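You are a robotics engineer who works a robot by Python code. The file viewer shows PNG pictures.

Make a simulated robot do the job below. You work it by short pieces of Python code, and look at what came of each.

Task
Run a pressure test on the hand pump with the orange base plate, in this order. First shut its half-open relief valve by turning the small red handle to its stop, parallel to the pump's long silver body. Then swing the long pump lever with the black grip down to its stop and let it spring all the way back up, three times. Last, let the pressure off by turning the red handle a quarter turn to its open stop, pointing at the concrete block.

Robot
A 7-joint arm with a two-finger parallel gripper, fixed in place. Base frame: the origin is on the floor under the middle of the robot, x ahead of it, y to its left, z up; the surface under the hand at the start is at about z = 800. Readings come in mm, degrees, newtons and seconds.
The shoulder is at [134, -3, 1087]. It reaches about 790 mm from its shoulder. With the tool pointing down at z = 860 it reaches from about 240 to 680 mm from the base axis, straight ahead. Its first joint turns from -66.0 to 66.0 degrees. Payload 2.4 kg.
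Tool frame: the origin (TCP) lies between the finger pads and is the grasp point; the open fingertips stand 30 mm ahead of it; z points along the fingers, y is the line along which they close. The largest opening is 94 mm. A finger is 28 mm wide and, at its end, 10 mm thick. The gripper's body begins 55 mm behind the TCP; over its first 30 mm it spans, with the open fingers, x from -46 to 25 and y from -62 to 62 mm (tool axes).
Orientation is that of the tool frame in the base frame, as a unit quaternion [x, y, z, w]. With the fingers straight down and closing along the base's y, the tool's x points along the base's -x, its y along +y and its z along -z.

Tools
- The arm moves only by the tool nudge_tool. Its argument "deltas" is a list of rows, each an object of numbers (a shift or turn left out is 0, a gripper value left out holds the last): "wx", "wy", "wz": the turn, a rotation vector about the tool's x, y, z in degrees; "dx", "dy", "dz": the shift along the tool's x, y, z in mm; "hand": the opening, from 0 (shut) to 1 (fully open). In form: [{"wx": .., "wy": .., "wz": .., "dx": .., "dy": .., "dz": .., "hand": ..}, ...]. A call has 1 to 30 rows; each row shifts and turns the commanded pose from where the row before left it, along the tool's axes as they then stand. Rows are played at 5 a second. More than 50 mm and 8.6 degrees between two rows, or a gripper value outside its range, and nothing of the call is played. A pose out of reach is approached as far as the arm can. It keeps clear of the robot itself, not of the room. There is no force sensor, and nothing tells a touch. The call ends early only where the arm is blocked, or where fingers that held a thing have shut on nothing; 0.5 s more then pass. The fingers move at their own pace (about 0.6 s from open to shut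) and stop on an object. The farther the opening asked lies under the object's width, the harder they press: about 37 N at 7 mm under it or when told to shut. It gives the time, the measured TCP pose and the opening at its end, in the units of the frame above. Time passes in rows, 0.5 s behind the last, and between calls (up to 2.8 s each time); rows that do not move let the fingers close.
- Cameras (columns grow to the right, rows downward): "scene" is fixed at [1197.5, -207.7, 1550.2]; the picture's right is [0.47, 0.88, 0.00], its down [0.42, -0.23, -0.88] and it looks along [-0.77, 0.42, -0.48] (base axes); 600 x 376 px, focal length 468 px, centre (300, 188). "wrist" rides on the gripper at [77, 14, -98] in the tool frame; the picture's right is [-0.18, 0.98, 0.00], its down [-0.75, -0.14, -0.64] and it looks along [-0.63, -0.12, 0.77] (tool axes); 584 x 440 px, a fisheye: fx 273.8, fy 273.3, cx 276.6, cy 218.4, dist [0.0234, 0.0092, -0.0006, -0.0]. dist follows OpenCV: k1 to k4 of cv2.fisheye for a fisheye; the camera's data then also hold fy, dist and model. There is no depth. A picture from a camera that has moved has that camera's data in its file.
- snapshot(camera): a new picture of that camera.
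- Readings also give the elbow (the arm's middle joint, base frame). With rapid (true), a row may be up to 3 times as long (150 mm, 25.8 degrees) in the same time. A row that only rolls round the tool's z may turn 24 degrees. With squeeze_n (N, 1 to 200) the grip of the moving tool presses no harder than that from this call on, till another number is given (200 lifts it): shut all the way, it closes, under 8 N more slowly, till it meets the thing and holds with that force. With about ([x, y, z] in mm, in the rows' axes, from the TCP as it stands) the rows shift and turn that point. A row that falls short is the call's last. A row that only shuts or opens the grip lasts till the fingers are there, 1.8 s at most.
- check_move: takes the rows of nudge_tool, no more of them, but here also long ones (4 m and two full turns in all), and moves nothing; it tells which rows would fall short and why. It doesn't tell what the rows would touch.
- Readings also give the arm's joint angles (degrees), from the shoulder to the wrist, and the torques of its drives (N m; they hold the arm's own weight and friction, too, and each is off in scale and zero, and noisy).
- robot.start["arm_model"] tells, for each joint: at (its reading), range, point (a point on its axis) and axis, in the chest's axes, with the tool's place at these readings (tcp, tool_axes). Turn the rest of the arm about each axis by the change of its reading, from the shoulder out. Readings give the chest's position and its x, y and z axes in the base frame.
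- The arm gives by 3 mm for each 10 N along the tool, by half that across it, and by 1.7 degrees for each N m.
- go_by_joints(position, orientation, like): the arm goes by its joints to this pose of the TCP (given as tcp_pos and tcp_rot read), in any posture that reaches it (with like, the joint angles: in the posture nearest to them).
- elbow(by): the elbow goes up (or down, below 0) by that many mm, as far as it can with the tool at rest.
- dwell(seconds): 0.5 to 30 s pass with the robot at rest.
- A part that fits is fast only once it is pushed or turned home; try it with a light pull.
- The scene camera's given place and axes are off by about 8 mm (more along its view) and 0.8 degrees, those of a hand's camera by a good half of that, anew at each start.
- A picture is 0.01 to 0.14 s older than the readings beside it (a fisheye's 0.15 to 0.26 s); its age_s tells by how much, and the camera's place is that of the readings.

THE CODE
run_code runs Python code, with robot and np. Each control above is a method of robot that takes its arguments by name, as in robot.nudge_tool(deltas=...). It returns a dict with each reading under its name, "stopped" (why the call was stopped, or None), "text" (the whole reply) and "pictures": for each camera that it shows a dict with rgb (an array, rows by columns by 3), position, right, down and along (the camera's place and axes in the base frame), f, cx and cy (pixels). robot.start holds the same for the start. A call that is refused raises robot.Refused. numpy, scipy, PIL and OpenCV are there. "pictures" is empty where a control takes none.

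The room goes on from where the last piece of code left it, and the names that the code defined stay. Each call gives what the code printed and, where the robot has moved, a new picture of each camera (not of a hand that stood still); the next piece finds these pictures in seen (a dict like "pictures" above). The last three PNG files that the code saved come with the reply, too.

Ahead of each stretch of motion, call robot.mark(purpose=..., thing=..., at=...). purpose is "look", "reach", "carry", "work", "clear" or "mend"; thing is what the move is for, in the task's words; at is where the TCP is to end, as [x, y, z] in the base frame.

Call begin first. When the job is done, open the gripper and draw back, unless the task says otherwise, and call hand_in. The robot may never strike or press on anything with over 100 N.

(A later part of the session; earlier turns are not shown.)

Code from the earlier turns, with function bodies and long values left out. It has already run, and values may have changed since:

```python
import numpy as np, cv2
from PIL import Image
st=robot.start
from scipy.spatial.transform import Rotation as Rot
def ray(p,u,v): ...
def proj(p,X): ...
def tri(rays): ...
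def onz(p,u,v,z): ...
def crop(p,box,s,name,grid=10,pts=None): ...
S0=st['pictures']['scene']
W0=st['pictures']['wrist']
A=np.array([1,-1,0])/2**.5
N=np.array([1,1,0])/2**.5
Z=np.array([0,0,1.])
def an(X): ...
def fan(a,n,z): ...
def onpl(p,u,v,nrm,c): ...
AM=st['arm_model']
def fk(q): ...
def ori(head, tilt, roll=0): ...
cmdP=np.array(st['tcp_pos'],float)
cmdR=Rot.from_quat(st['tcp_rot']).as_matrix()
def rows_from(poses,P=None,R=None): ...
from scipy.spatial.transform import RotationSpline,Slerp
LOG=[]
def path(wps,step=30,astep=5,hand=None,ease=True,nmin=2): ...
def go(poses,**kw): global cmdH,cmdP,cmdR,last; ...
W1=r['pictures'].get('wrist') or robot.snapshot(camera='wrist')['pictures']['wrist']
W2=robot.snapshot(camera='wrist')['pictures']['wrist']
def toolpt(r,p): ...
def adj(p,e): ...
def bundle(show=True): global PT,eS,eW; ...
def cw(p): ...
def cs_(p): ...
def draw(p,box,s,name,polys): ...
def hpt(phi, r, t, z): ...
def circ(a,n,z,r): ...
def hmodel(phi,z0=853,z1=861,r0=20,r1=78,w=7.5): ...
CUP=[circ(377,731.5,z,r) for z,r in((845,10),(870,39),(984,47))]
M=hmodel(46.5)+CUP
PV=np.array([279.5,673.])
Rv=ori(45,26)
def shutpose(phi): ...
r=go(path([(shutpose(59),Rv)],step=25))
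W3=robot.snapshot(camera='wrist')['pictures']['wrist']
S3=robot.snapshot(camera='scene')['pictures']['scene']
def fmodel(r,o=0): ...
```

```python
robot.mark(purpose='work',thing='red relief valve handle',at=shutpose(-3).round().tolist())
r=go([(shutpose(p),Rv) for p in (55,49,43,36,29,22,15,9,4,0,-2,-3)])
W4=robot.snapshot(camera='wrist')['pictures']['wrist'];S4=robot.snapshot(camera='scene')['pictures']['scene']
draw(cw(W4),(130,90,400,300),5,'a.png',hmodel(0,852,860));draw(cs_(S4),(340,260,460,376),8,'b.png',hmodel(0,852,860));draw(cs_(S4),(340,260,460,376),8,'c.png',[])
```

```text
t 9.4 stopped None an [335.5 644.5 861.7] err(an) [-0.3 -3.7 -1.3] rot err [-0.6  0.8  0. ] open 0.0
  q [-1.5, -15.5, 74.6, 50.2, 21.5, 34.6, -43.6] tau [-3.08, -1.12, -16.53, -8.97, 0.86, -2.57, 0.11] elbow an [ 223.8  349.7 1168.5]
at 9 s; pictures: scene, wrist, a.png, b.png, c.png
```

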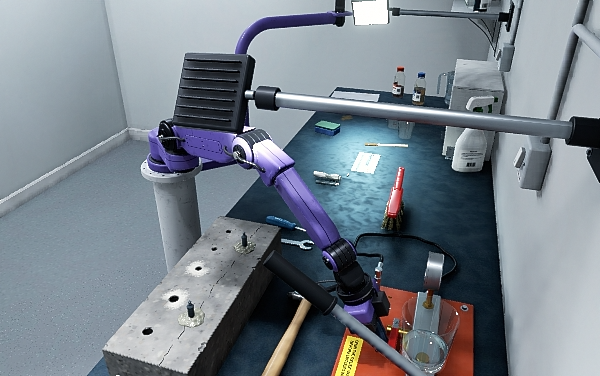

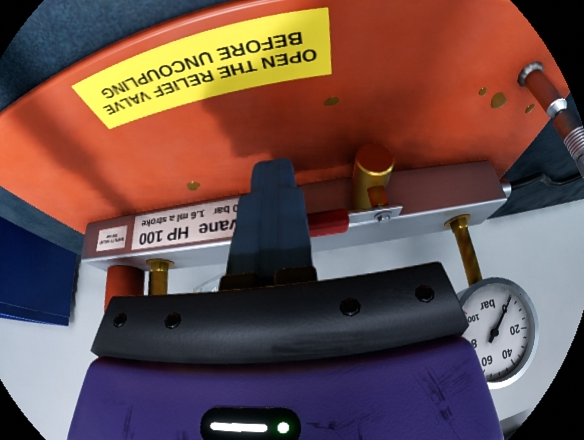

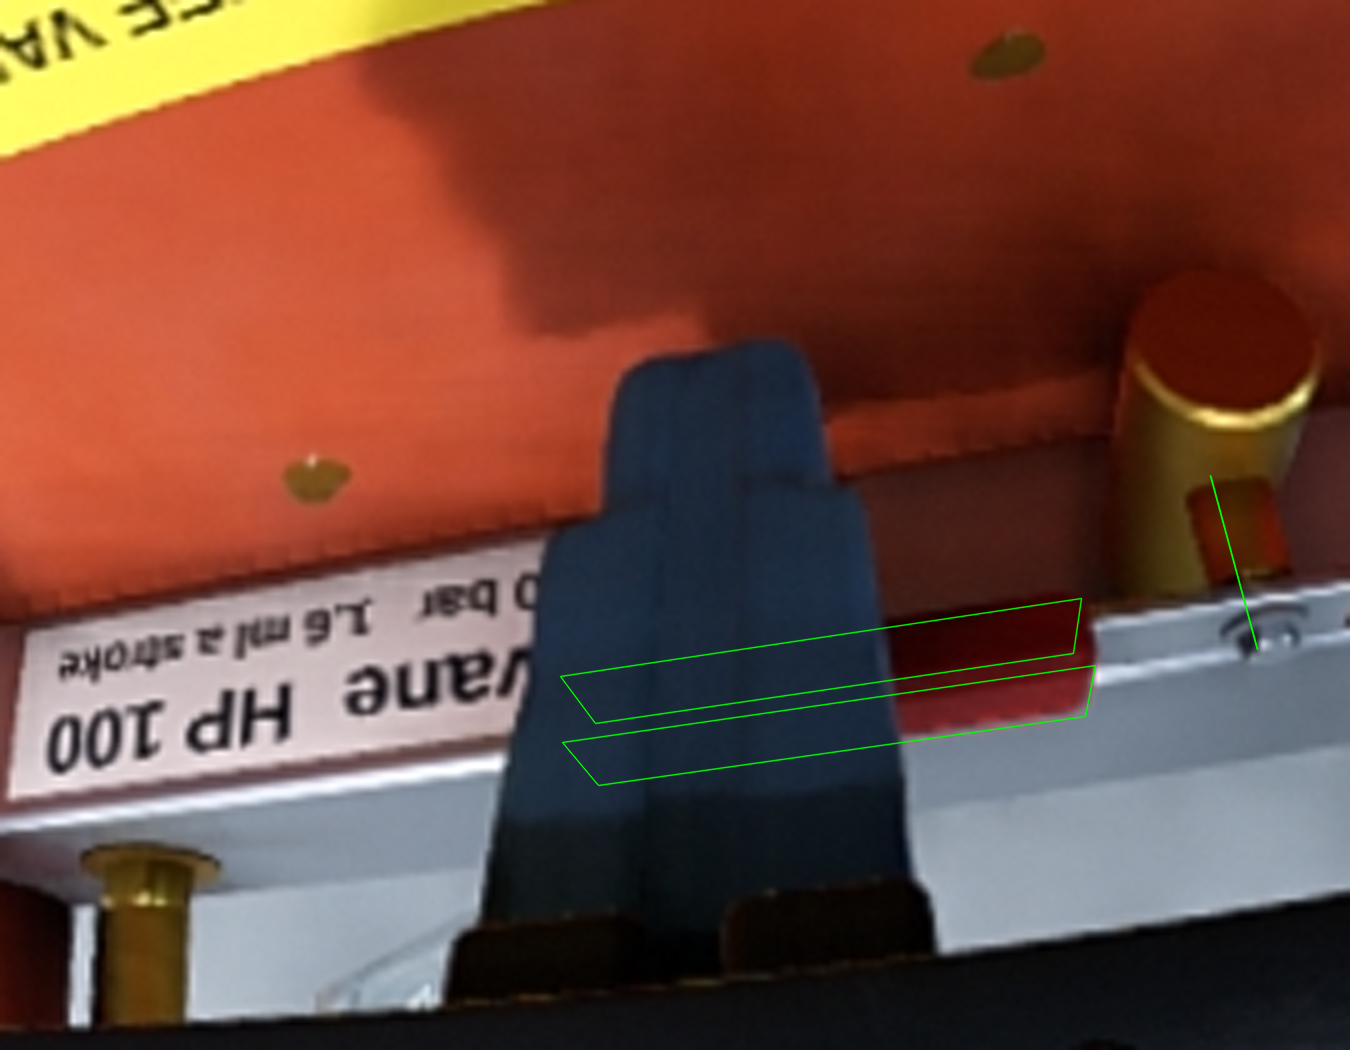

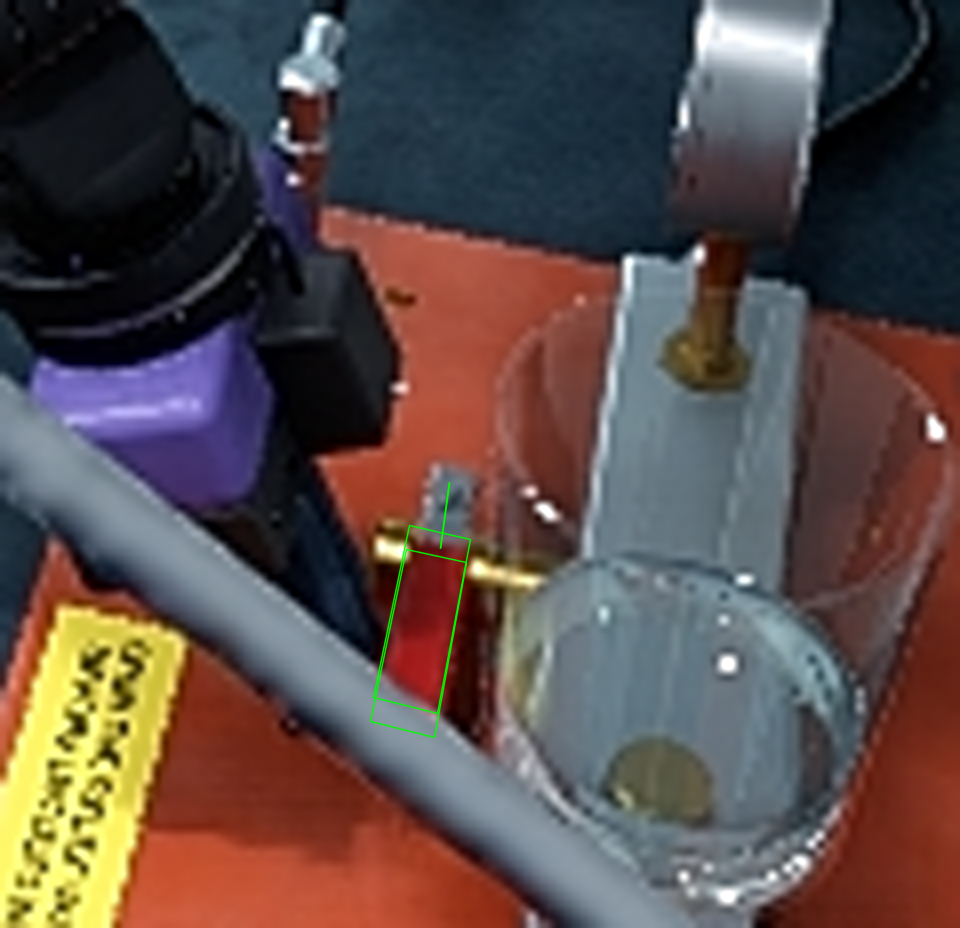

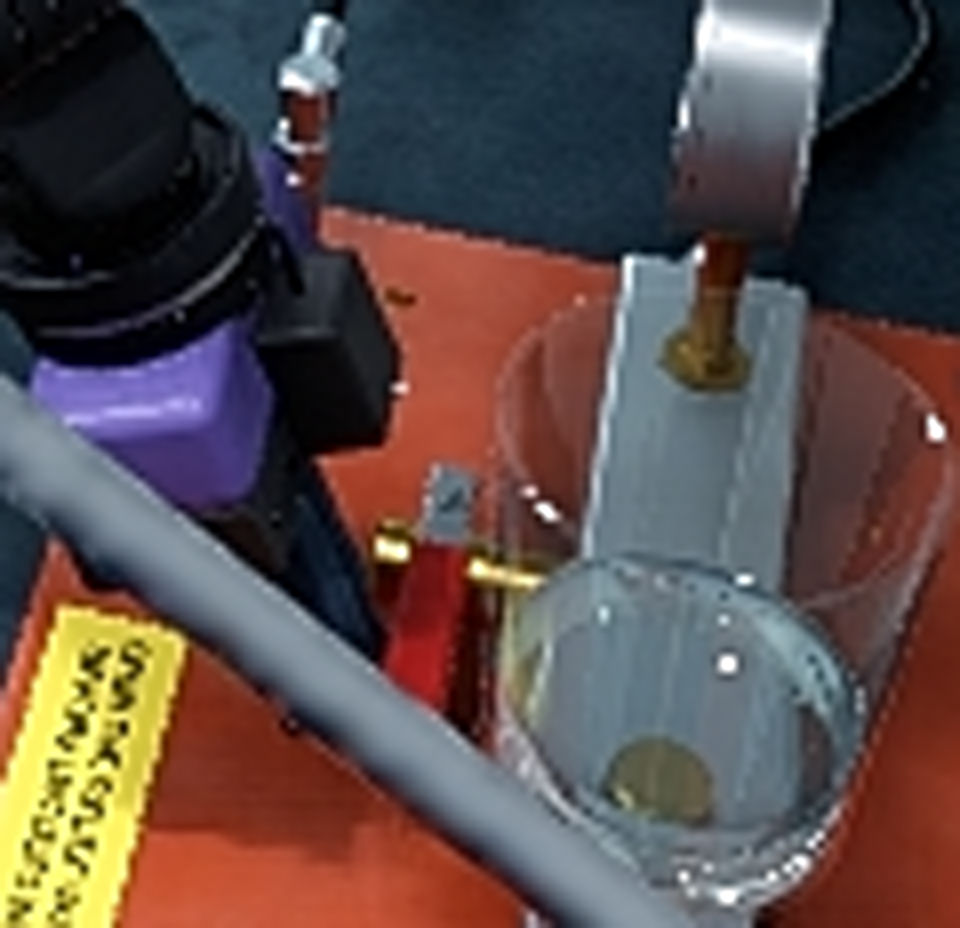

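```python
p=shutpose(-3)+2.5*N
robot.mark(purpose='work',thing='red relief valve handle',at=p.round().tolist())
r=go([(p,Rv)])
W5=robot.snapshot(camera='wrist')['pictures']['wrist'];S5=robot.snapshot(camera='scene')['pictures']['scene']
draw(cw(W5),(130,90,400,300),5,'a.png',hmodel(0,852,860));draw(cs_(S5),(340,260,460,376),8,'c.png',[])
for S in (S4,S5): print(S['rgb'][340:344,384:400,0].mean(0).round())
```

```text
t 9.9 stopped None an [337.  644.9 860.7] err(an) [ 1.2 -5.8 -2.3] rot err [-0.6  0.9  0.1] open 0.0
  q [-1.8, -15.1, 75.0, 49.4, 21.1, 35.2, -43.2] tau [-4.54, -1.83, -17.42, -10.48, 1.12, -3.16, 0.18] elbow an [ 229.2  351.4 1170.3]
[ 86.  62.  51.  42. 105. 152. 155. 158. 160. 161. 162. 137. 110.  57.  46.  42.]
[ 85.  58.  57.  36.  92. 143. 146. 152. 153. 154. 156. 132. 110.  58.  47.  42.]
at 10 s; pictures: scene, wrist, a.png, c.png
```

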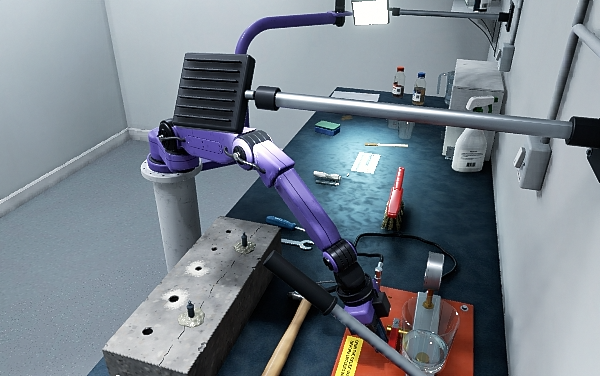

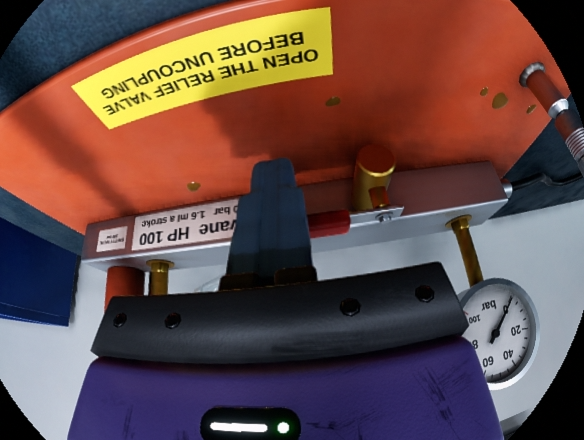

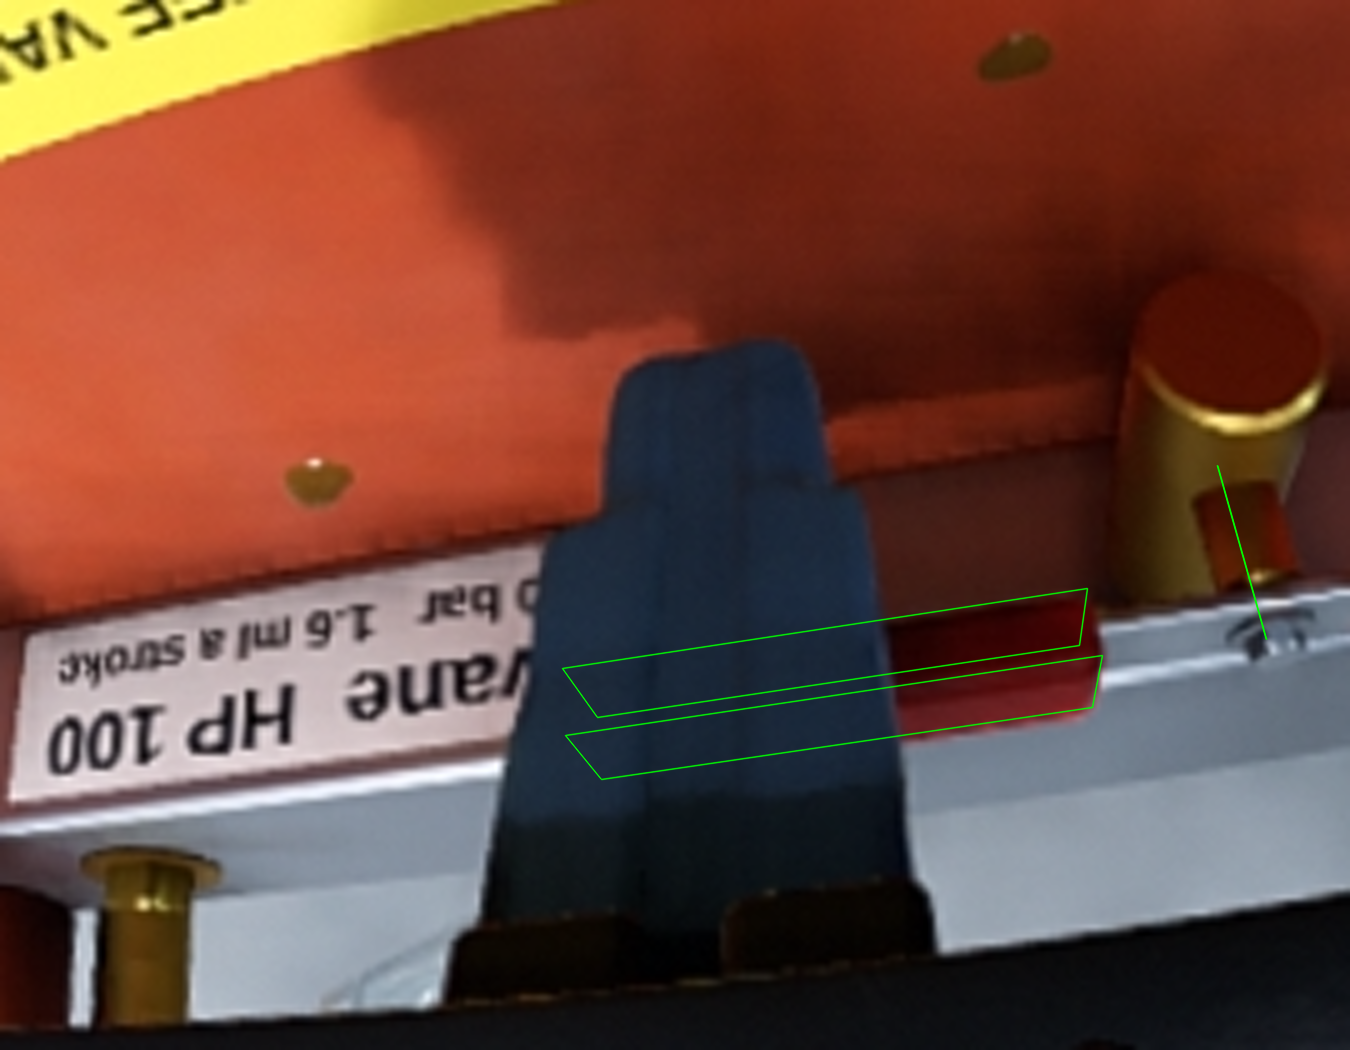

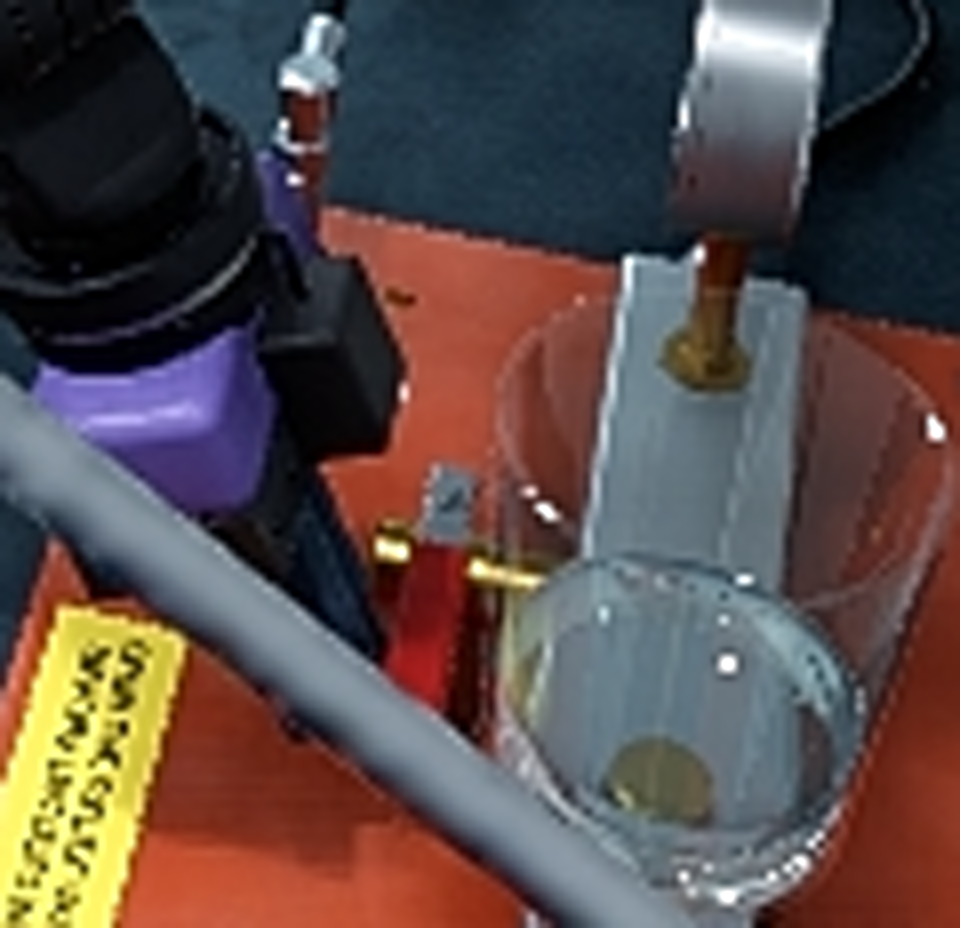

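```python
for a in (370,390,410):
    print(a,[an(onpl(cs_(S0),u/3,v/3,A,a)) for u,v in [(1800,400),(750,283),(520,370),(555,160),(720,398),(765,170)]])
for uv in [(1455,1082),(1500,1215)]: print('mount W',an(onpl(cw(W0),uv[0]/3,uv[1]/3,N,902)))
LP=np.array([500,779.5,931.]);LL=312
def lax(th,L): return fan(LP[0],LP[1]-L*np.cos(np.radians(th)),LP[2]+L*np.sin(np.radians(th)))
def leverpose(th,psi=20,p=14):
    t=np.radians(th);inw=N*np.cos(t)-Z*np.sin(t);up=N*np.sin(t)+Z*np.cos(t);p=np.radians(p);psi=np.radians(psi)
    x=-A*np.sin(p)-up*np.cos(p);z=np.cos(psi)*(A*np.cos(p)-up*np.sin(p))+np.sin(psi)*inw
    R=np.array([x,np.cross(z,x),z]).T
    return lax(th,LL)-28.5*x,R
def ik(P,R,q):
    q=np.array(q,float)
    for _ in range(30):
        _,t,r=fk(q);e=np.r_[P-t,200*Rot.from_matrix(R@r.T).as_rotvec()]
        if np.linalg.norm(e)<.1:break
        J=np.zeros((6,7))
        for i in range(7):
            q2=q.copy();q2[i]+=.01;_,t2,r2=fk(q2);J[:,i]=np.r_[t2-t,200*Rot.from_matrix(r2@r.T).as_rotvec()]/.01
        q+=np.clip(J.T@np.linalg.solve(J@J.T+.01*np.eye(6),e),-10,10)
    return q
def boxpts(x,y,z,n=5): return np.array([[i,j,k] for i in np.linspace(*x,n) for j in np.linspace(*y,n) for k in np.linspace(*z,n)])
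GP=np.vstack([boxpts((-14,14),(-10,10),(5,30)),boxpts((-14,14),(-16,16),(-55,5)),boxpts((-25,25),(-62,62),(-120,-55),7),boxpts((-48,-25),(-22,22),(-112,-62)),boxpts((-40,40),(-40,40),(-150,-120)),boxpts((60,105),(-8,36),(-130,-82))])
def dbox(X,lo,hi): return np.linalg.norm(np.maximum(0,np.maximum(np.array(lo)-X,X-np.array(hi))),axis=1)
def dseg(X,a,b):
    t=np.clip((X-a)@(b-a)/((b-a)@(b-a)),0,1);return np.linalg.norm(X-a-t[:,None]*(b-a),axis=1)
B=np.array([A,N,Z]).T
def sim(poses,th=34.8,q=None):
    q=last['joint angles'] if q is None else q
    for ps in poses:
        P,R=ps[:2];q=ik(P,R,q);pts,_,_=fk(q);G=GP@R.T+P;Ga=G@B
        arm=np.vstack([np.linspace(pts[i],pts[i+1],8) for i in (2,3,4,5)]);aa=arm@B
        lamp=min(min(dbox(X,(345,300,1270),(435,445,1405)).min(),dbox(X,(370,440,1318),(410,900,1365)).min())-r_ for X,r_ in((Ga,0),(aa,40)))
        lev=min(dseg(G,lax(th,0),lax(th,345)).min()-15,dseg(arm,lax(th,0),lax(th,345)).min()-55)
        blk=dbox(Ga,(80,190,790),(560,365,945)).min()
        rr=np.hypot(Ga[:,0]-375,Ga[:,1]-731.5)-np.interp(Ga[:,2],[872,980],[39,48]);dz=np.maximum(0,np.maximum(872-Ga[:,2],Ga[:,2]-982));cup=np.hypot(np.maximum(rr,0),dz).min()
        gauge=dbox(Ga,(160,715,845),(240,750,978)).min();tube=dseg(Ga,np.array([175,616,800]),np.array([175,616,895])).min()-10
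        print(an(P),'q',q.round(0),'lamp %d lever %d block %d cup %d gauge %d tube %d'%(lamp,lev,blk,cup,gauge,tube))
    return q
Ph,Rh=leverpose(39)
toLever=path([(fan(332,612,888),Rv),(fan(345,560,1020),ori(18,33)),(fan(415,550,1145),Slerp([0,1],Rot.from_matrix([ori(18,33),Rh]))(.7).as_matrix()),(Ph,Rh)],step=34,astep=6.5)
print(len(toLever));q=sim(toLever)
for th in (35,20,5,-10): q=sim([leverpose(th)],th,q)
print(robot.check_move(deltas=rows_from(toLever))['text'])
def lmodel(th):
    t=np.radians(th);up=N*np.sin(t)+Z*np.cos(t)
    return [[lax(th,L)+14.5*(A*np.cos(s)+up*np.sin(s)) for s in np.linspace(0,6.28,24)] for L in (237,351)]+[[lax(th,L) for L in list(range(0,352,27))+list(range(351,0,-27))]]
draw(cw(W1),(60,220,200,320),7,'a.png',lmodel(34.8));draw(cs_(S0),(240,230,440,376),5,'b.png',lmodel(34.8))
```

```text
370 [array([ 370. ,  892.9, 1329.3]), array([ 370. ,  414.8, 1331.2]), array([ 370. ,  271.9, 1266.5]), array([ 370. ,  309.4, 1385.3]), array([ 370. ,  394. , 1265.5]), array([ 370. ,  425.7, 1389.2])]
390 [array([ 390. ,  887. , 1336.3]), array([ 390. ,  423.7, 1338.2]), array([ 390. ,  285.3, 1275.5]), array([ 390. ,  321.6, 1390.6]), array([ 390. ,  403.6, 1274.5]), array([ 390. ,  434.3, 1394.3])]
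410 [array([ 410. ,  881. , 1343.3]), array([ 410. ,  432.7, 1345.1]), array([ 410. ,  298.7, 1284.4]), array([ 410. ,  333.9, 1395.8]), array([ 410. ,  413.2, 1283.5]), array([ 410. ,  442.9, 1399.4])]
mount W [ 358.   902.  1288.6]
mount W [ 358.7  902.  1386. ]
16
[334.6 640.3 868.8] q [ -0. -17.  72.  55.  22.  32. -45.] lamp 99 lever 99 block 123 cup 32 gauge 83 tube 89
[332.5 619.1 882.2] q [  3. -20.  66.  64.  25.  29. -48.] lamp 80 lever 102 block 103 cup 52 gauge 102 tube 94
[331.8 596.5 905.2] q [  5. -23.  59.  75.  27.  23. -46.] lamp 63 lever 105 block 83 cup 74 gauge 120 tube 106
[333.5 580.6 933.7] q [  5. -22.  52.  83.  25.  19. -39.] lamp 56 lever 105 block 79 cup 86 gauge 131 tube 125
[337.1 570.1 965.8] q [  2. -19.  45.  89.  20.  17. -29.] lamp 52 lever 103 block 85 cup 92 gauge 145 tube 146
[341.8 563.2 999.1] q [ -3. -12.  39.  93.  12.  16. -17.] lamp 49 lever 95 block 99 cup 94 gauge 160 tube 170
[ 346.9  558.4 1031.6] q [-11.  -2.  35.  94.   1.  17.  -5.] lamp 46 lever 90 block 121 cup 102 gauge 173 tube 192
[ 352.5  554.7 1061.7] q [-23.  11.  31.  94. -14.  19.   9.] lamp 47 lever 92 block 142 cup 118 gauge 190 tube 213
[ 360.   552.1 1088.5] q [-32.  21.  30.  92. -27.  22.  20.] lamp 50 lever 97 block 161 cup 137 gauge 210 tube 231
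[ 370.5  550.4 1111.4] q [-38.  28.  30.  88. -39.  25.  30.] lamp 51 lever 86 block 178 cup 155 gauge 219 tube 246
[ 385.5  549.6 1129.4] q [-42.  32.  31.  84. -49.  28.  39.] lamp 44 lever 74 block 190 cup 171 gauge 226 tube 257
[ 406.1  549.8 1142. ] q [-45.  35.  34.  80. -58.  32.  46.] lamp 41 lever 57 block 197 cup 184 gauge 232 tube 263
[ 433.7  550.7 1148.5] q [-45.  36.  38.  74. -65.  35.  51.] lamp 43 lever 33 block 199 cup 190 gauge 240 tube 270
[ 466.9  552.3 1150.1] q [-44.  36.  44.  67. -70.  38.  54.] lamp 44 lever 13 block 197 cup 182 gauge 250 tube 278
[ 494.   553.7 1149.4] q [-42.  35.  48.  60. -74.  40.  56.] lamp 35 lever 17 block 195 cup 177 gauge 253 tube 281
[ 506.9  554.4 1148.8] q [-41.  34.  51.  57. -75.  41.  56.] lamp 33 lever 20 block 194 cup 177 gauge 254 tube 284
[ 506.9  539.8 1132.6] q [-45.  41.  50.  63. -82.  37.  67.] lamp 31 lever 0 block 170 cup 174 gauge 254 tube 275
[ 506.9  495.8 1063.7] q [ -73.   78.   60.   61. -110.   25.  106.] lamp 83 lever 0 block 86 cup 171 gauge 254 tube 247
[506.9 471.1 985.7] q [ -97.  105.   80.   39. -128.   22.  134.] lamp 162 lever 0 block 41 cup 180 gauge 261 tube 229
[506.9 467.4 904.1] q [ -97.  106.  102.   14. -141.   21.  159.] lamp 254 lever 0 block 0 cup 189 gauge 266 tube 219
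every row is in reach
at 10 s; pictures: scene, wrist, a.png, b.png
```

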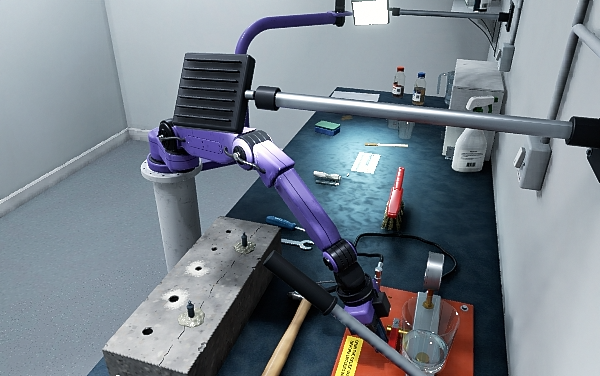

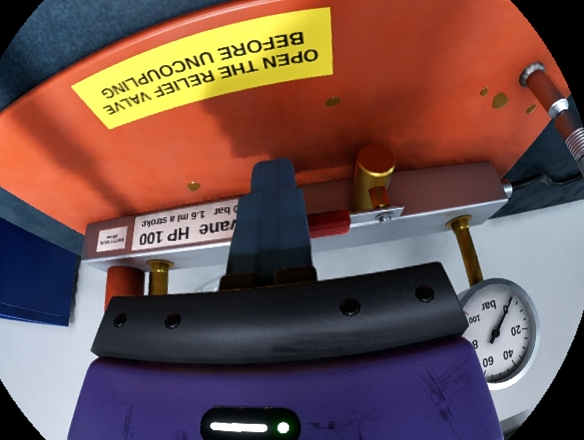

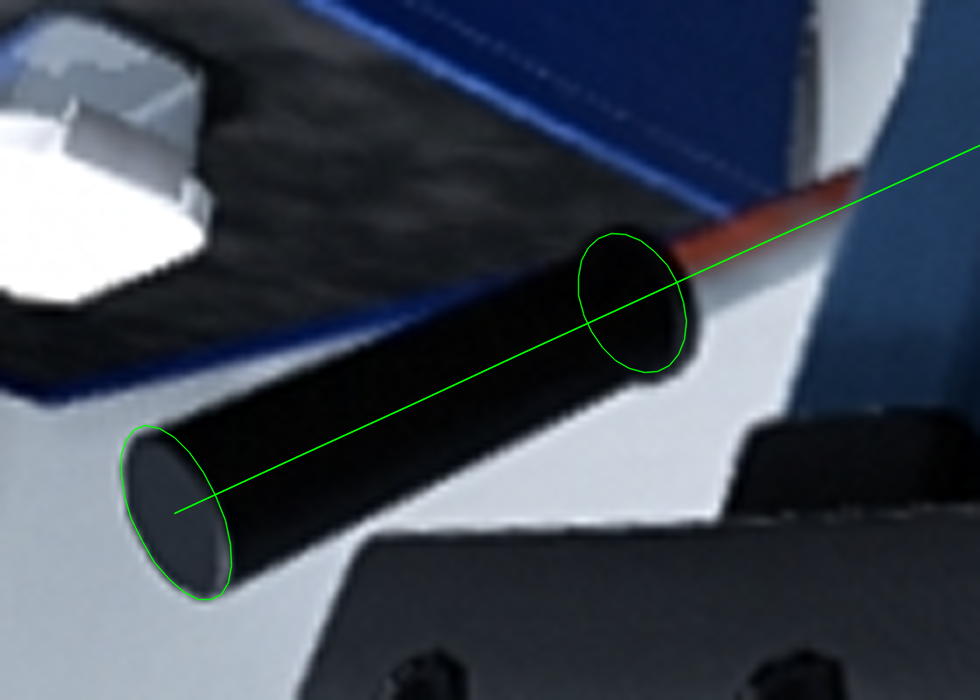

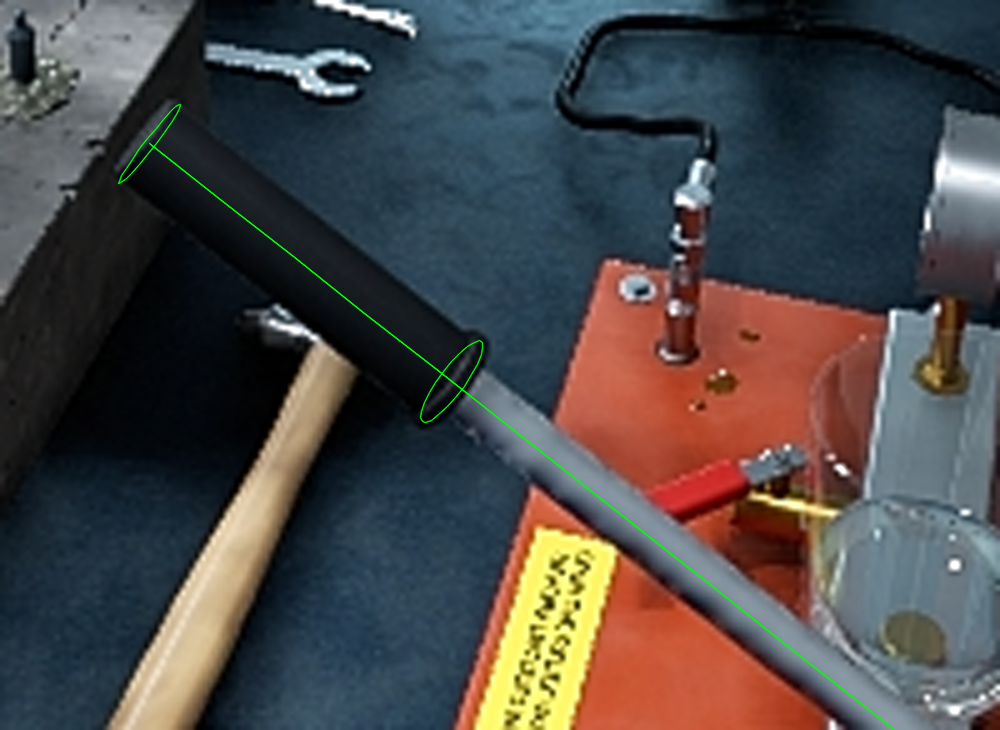

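```python
Ph,Rh=leverpose(38.5)
toLever=path([(fan(332,612,888),Rv),(fan(342,562,1020),ori(18,33)),(fan(415,552,1148),Slerp([0,1],Rot.from_matrix([ori(18,33),Rh]))(.78).as_matrix()),(Ph,Rh)],step=32,astep=6)
robot.mark(purpose='reach',thing='pump lever with the black grip',at=Ph.round().tolist())
r=go(toLever)
W6=robot.snapshot(camera='wrist')['pictures']['wrist'];S6=robot.snapshot(camera='scene')['pictures']['scene']
draw(cw(W6),(0,0,584,440),2,'a.png',lmodel(34.8));draw(cs_(S6),(180,130,470,376),4,'b.png',lmodel(34.8)+hmodel(0,852,860))
print([an(onz(cs_(S0),u/3,v/3,906)) for u,v in[(843,680),(560,1120),(308,1050)]])
print(S6['rgb'][340:344,384:400,0].mean(0).round())
```

```text
t 14.0 stopped None an [ 506.7  552.4 1147.6] err(an) [-0.2 -0.1  0.7] rot err [ 0.   0.1 -0. ] open 0.0
  q [-34.4, 26.7, 48.9, 61.0, -77.4, 41.8, 60.1] tau [-0.47, -0.24, -11.6, -5.18, -0.57, -0.04, 0.05] elbow an [ 167.8  324.2 1292.4]
[array([ 99.7, 360.2, 906. ]), array([561.1, 361. , 906. ]), array([563.2, 196.2, 906. ])]
[129. 118. 129. 128. 195. 208. 206. 207. 207. 206. 205. 176. 119.  60.  48.  43.]
at 14 s; pictures: scene, wrist, a.png, b.png
```

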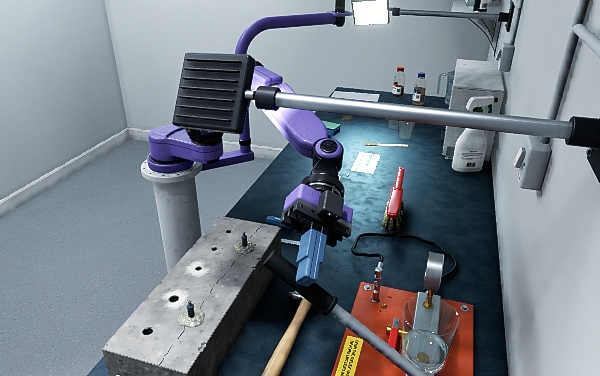

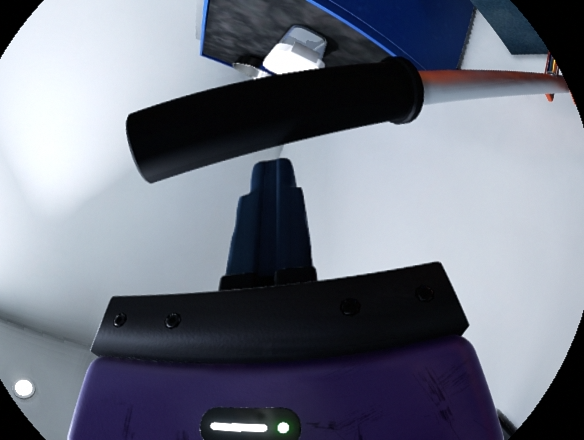

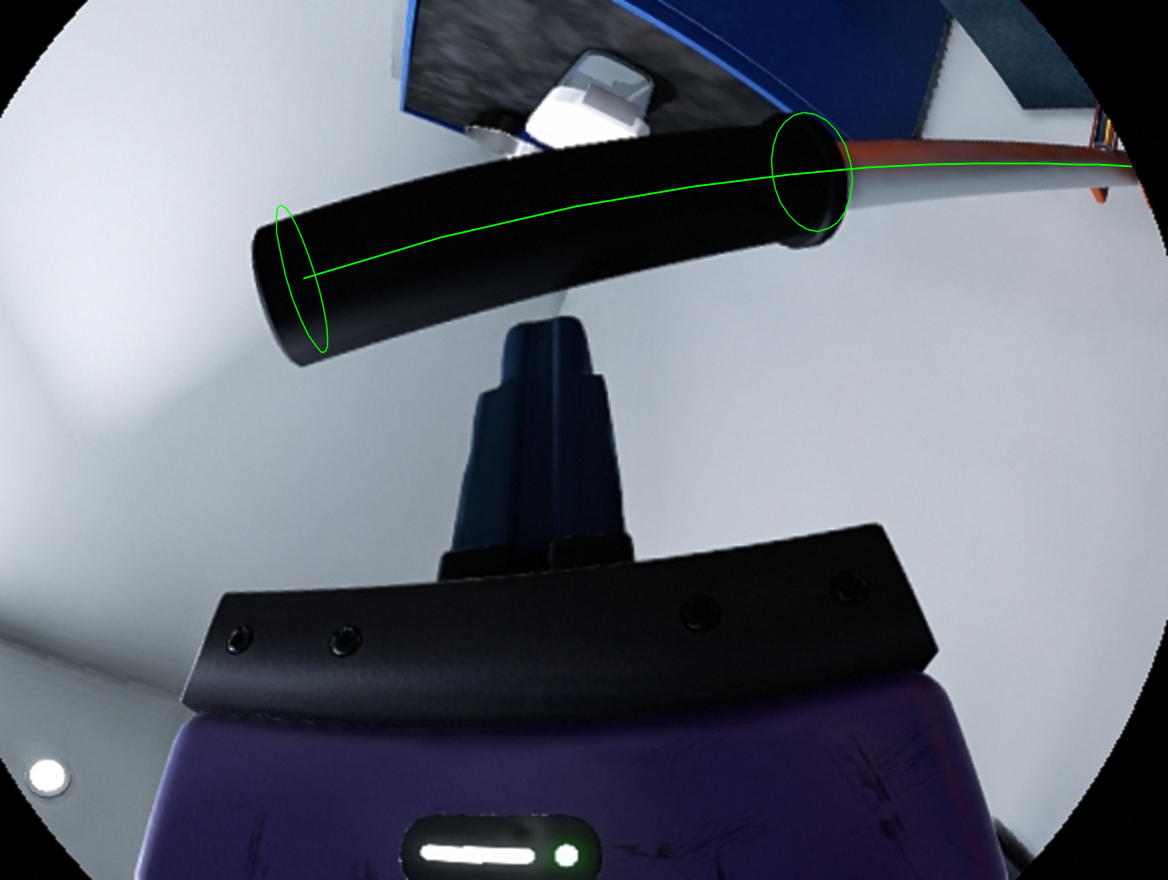

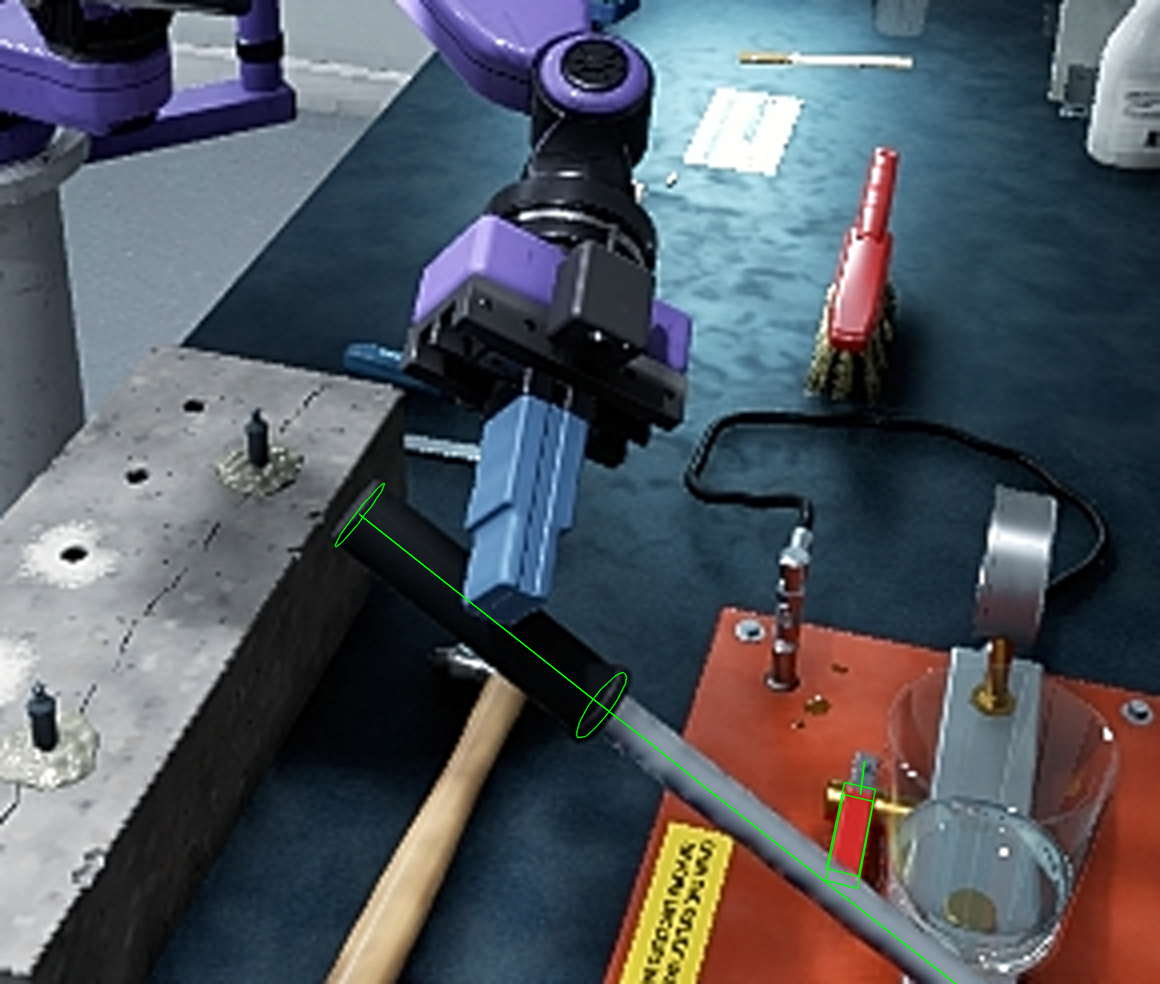

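```python
def fka(q):
    pts=np.array(AM['point'],float);ax=np.array(AM['axis'],float);tcp=np.array(AM['tcp'],float)
    for i in range(7):
        r=Rot.from_rotvec(ax[i]/np.linalg.norm(ax[i])*np.radians(q[i]-AM['at'][i])).as_matrix();o=pts[i].copy()
        pts[i+1:]=(pts[i+1:]-o)@r.T+o;ax[i+1:]=ax[i+1:]@r.T;tcp=r@(tcp-o)+o
    return pts/1e3,ax,tcp/1e3
def greg(q):
    pts,ax,t=fka(q);Y=np.zeros((7,3))
    for k,(c,n) in enumerate(((pts[3],3),(pts[5],5),(t,7))):
        for i in range(n):Y[i,k]=np.cross(ax[i],c-pts[i])[2]
    return Y
free=[st,LOG[0],LOG[1],LOG[2],LOG[5]]
gm=np.linalg.lstsq(np.vstack([greg(f['joint angles'])[2:] for f in free]),np.concatenate([f['joint torques'][2:] for f in free]),rcond=None)[0]
def force(r):
    pts,ax,t=fka(r['joint angles']);J=np.array([np.cross(ax[i],t-pts[i]) for i in range(7)])
    tau=np.array(r['joint torques'])-greg(r['joint angles'])@gm-[-.8,0,0,0,0,0,0]
    return an(np.linalg.lstsq(J,tau,rcond=None)[0])
print(gm,[force(f) for f in [st]+LOG])
def thof(P):
    x=an(np.array(P));x0=an(leverpose(0)[0])
    return np.degrees(np.arctan2(x[2]-LP[2],LP[1]-x[1])-np.arctan2(x0[2]-LP[2],LP[1]-x0[1]))
def lev(ths):
    r=go([leverpose(t) for t in ths])
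    if r: print('  cmd',ths[-1],'meas th %.2f'%thof(r['tcp_pos']),'force',force(r))
    return r
print(robot.check_move(deltas=rows_from([leverpose(t) for t in np.arange(36,-12,-2.)]))['text'])
robot.mark(purpose='work',thing='pump lever with the black grip',at=leverpose(16)[0].round().tolist())
r=lev([36.5,34.5,32,29,26,23,20,17.5,16])
W7=robot.snapshot(camera='wrist')['pictures']['wrist'];S7=robot.snapshot(camera='scene')['pictures']['scene']
draw(cs_(S7),(180,130,470,376),4,'b.png',lmodel(thof(r['tcp_pos'])))
```

```text
[ 9.9 10.4  6.5] [array([ 0.3, -0.1, -0.5]), array([-0.3, -0.6,  0.4]), array([-0.2,  0.3, -0.2]), array([ 0.3,  1.2, -0.4]), array([ 3.3, 12.7,  1.8]), array([ 4.2, 18.2,  1. ]), array([ 0.5,  0.4, -0.1])]
every row is in reach
t 16.4 stopped None an [ 506.1  489.4 1046.6] err(an) [-0.8  2.2  3. ] rot err [-0.4 -0.3  0.1] open 0.0
  q [-52.7, 56.4, 52.7, 81.4, -133.9, 33.3, 136.4] tau [0.3, 1.62, -7.53, -0.96, 0.38, 0.07, 0.09] elbow an [ 166.7  296.7 1276.7]
  cmd 16 meas th 16.66 force [-4.  -5.9 -5.4]
at 16 s; pictures: scene, wrist, b.png
```

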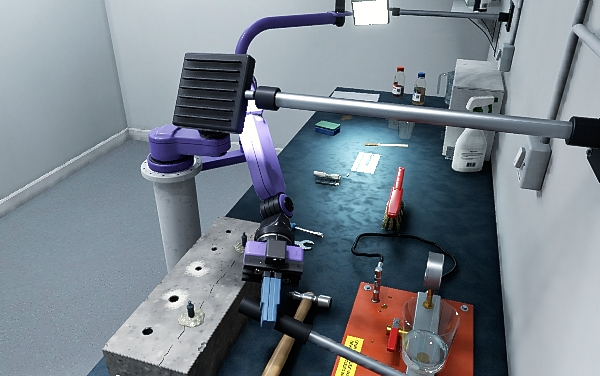

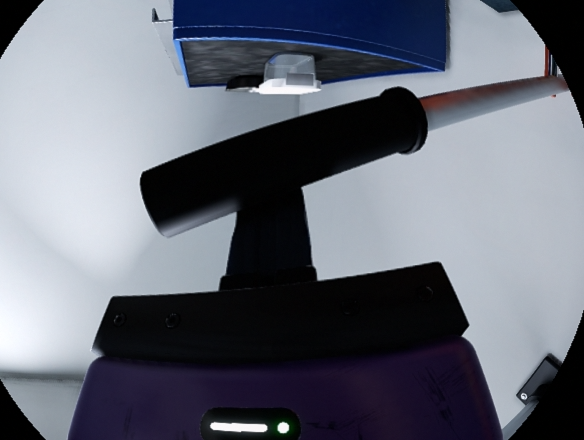

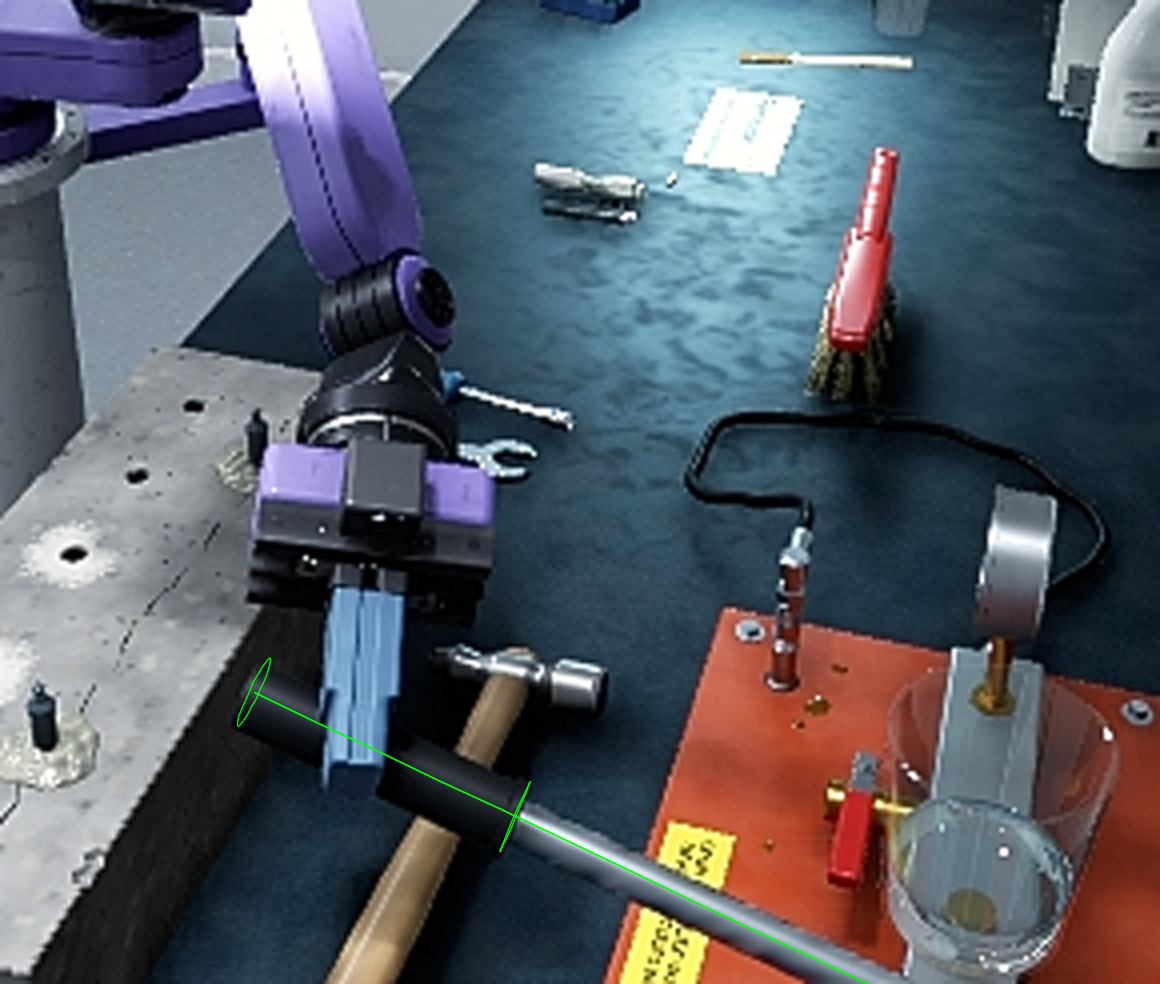

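```python
robot.mark(purpose='work',thing='pump lever with the black grip',at=leverpose(0)[0].round().tolist())
th=16
while th>-1:
    r=lev([th-1.5,th-3]);th-=3
    if r is None or r['stopped'] or thof(r['tcp_pos'])-th>1.3 or np.linalg.norm(force(r))>22: break
W8=robot.snapshot(camera='wrist')['pictures']['wrist'];S8=robot.snapshot(camera='scene')['pictures']['scene']
draw(cs_(S8),(180,130,470,376),4,'b.png',lmodel(thof(last['tcp_pos'])))
```

```text
t 17.4 stopped None an [ 507.5  485.3 1030. ] err(an) [0.6 3.6 1.9] rot err [-0.3 -0.3  0.2] open 0.0
  q [-54.0, 58.7, 54.6, 82.2, -140.0, 35.1, 145.0] tau [0.34, 1.99, -6.26, 0.05, 0.48, -0.28, 0.13] elbow an [ 170.8  295.4 1268. ]
  cmd 13 meas th 13.53 force [-4.8 -6.9 -7. ]
t 18.2 stopped None an [ 506.8  480.5 1015.4] err(an) [-0.1  3.4  3. ] rot err [-0.3 -0.4  0.1] open 0.0
  q [-51.9, 57.0, 55.9, 84.8, -145.9, 38.7, 153.8] tau [1.74, 1.46, -5.15, -0.79, 0.62, -0.52, 0.06] elbow an [ 181.4  296.3 1262. ]
  cmd 10 meas th 10.70 force [  3.1  -1.5 -10.2]
t 19.0 stopped None an [ 507.6  476.1 1001.9] err(an) [0.7 2.9 5.4] rot err [-0.4 -0.5  0.1] open 0.0
  q [-52.2, 58.1, 58.0, 85.2, -150.0, 41.2, 160.2] tau [1.11, 1.91, -3.98, 0.55, 0.74, -0.69, 0.08] elbow an [ 184.6  299.8 1251.4]
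  cmd 7 meas th 8.09 force [ -0.5  -4.1 -11.1]
t 19.7 stopped None an [506.5 472.4 985.1] err(an) [-0.4  2.2  4.7] rot err [-0.3 -0.5 -0. ] open 0.0
  q [-52.3, 58.7, 60.5, 85.1, -153.4, 44.0, 165.9] tau [1.08, 1.87, -4.47, 0.22, 0.54, -0.85, 0.09] elbow an [ 191.8  297.1 1241. ]
  cmd 4 meas th 4.93 force [  0.2  -3.5 -10.6]
t 20.7 stopped None an [507.3 470.2 970.8] err(an) [0.5 2.1 6.7] rot err [-0.5 -0.4  0.2] open 0.0
  q [-52.2, 59.2, 63.2, 84.8, -156.7, 46.9, 171.7] tau [0.51, 1.66, -2.86, 1.32, 0.5, -1.18, 0.14] elbow an [ 197.3  300.2 1228.4]
  cmd 1 meas th 2.27 force [ -1.2  -3.8 -12.7]
t 21.3 stopped None an [508.2 470.9 961.4] err(an) [ 1.3  4.1 13.7] rot err [ 0.2 -0.9 -0.2] open 0.0
  q [-63.9, 72.3, 68.5, 75.2, -157.0, 43.9, 172.8] tau [-0.35, 0.28, 3.94, 3.98, 0.55, -3.39, 0.18] elbow an [ 183.8  292.3 1201.4]
  cmd -2 meas th 0.56 force [  3.    1.6 -25. ]
at 21 s; pictures: scene, wrist, b.png
```

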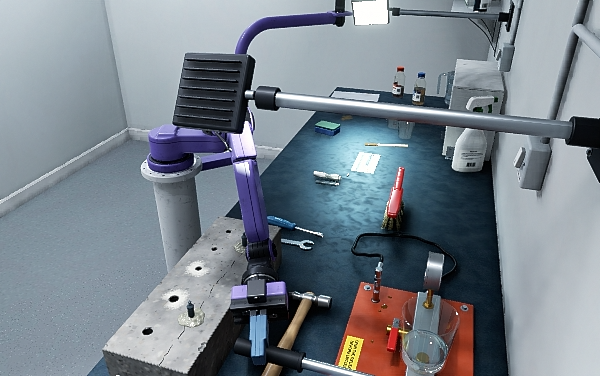

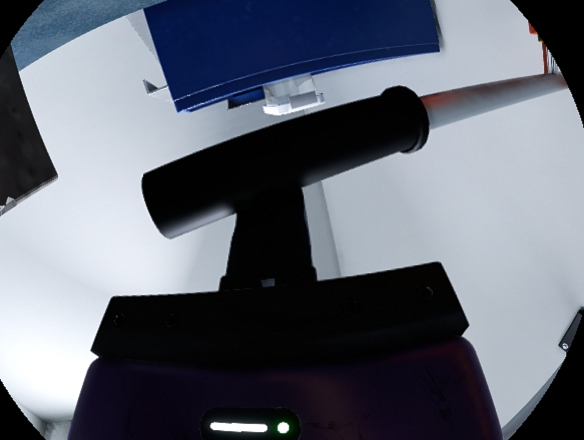

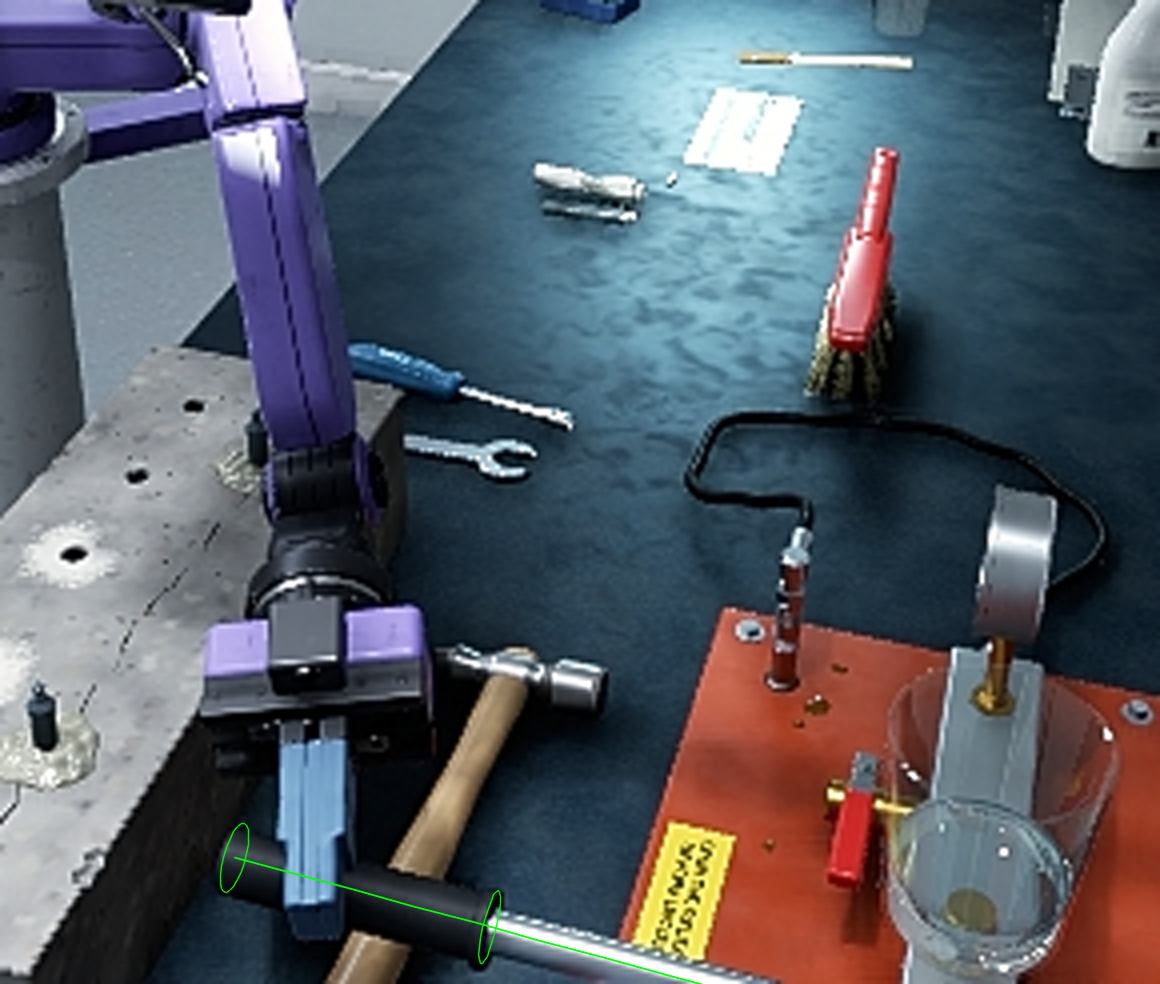

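```python
def levrow(S):
    g=S['rgb'][350:376,312:326].astype(float).mean(2).mean(1);w=np.clip(g-90,0,None);return (w*np.arange(350,376)).sum()/w.sum()
p=cmdP-5*Z;R=cmdR@Rot.from_euler('z',-1,degrees=True).as_matrix()
robot.mark(purpose='work',thing='pump lever with the black grip',at=p.round().tolist())
r=go([(p,R)]);print(thof(r['tcp_pos']),force(r))
W9=robot.snapshot(camera='wrist')['pictures']['wrist'];S9=robot.snapshot(camera='scene')['pictures']['scene']
print(levrow(S8),levrow(S9),[proj(cs_(S9),lax(t,210)) for t in (1,0)])
draw(cs_(S8),(220,300,400,376),6,'a.png',lmodel(0));draw(cs_(S9),(220,300,400,376),6,'b.png',lmodel(0))
```

```text
t 21.8 stopped None an [508.1 471.  961.3] err(an) [ 1.2  4.3 18.6] rot err [ 0.5 -1.2  0.1] open 0.0
  q [-63.8, 72.1, 68.6, 75.1, -156.8, 44.3, 172.0] tau [-0.06, -0.39, 10.12, 6.5, 0.57, -4.73, 0.21] elbow an [ 182.5  294.5 1199.1]
0.544459069773983 [  7.6   5.4 -35.7]
364.56967304270466 364.57778888056174 [array([317.8, 364.8]), array([317.7, 366.3])]
at 22 s; pictures: scene, wrist, a.png, b.png
```

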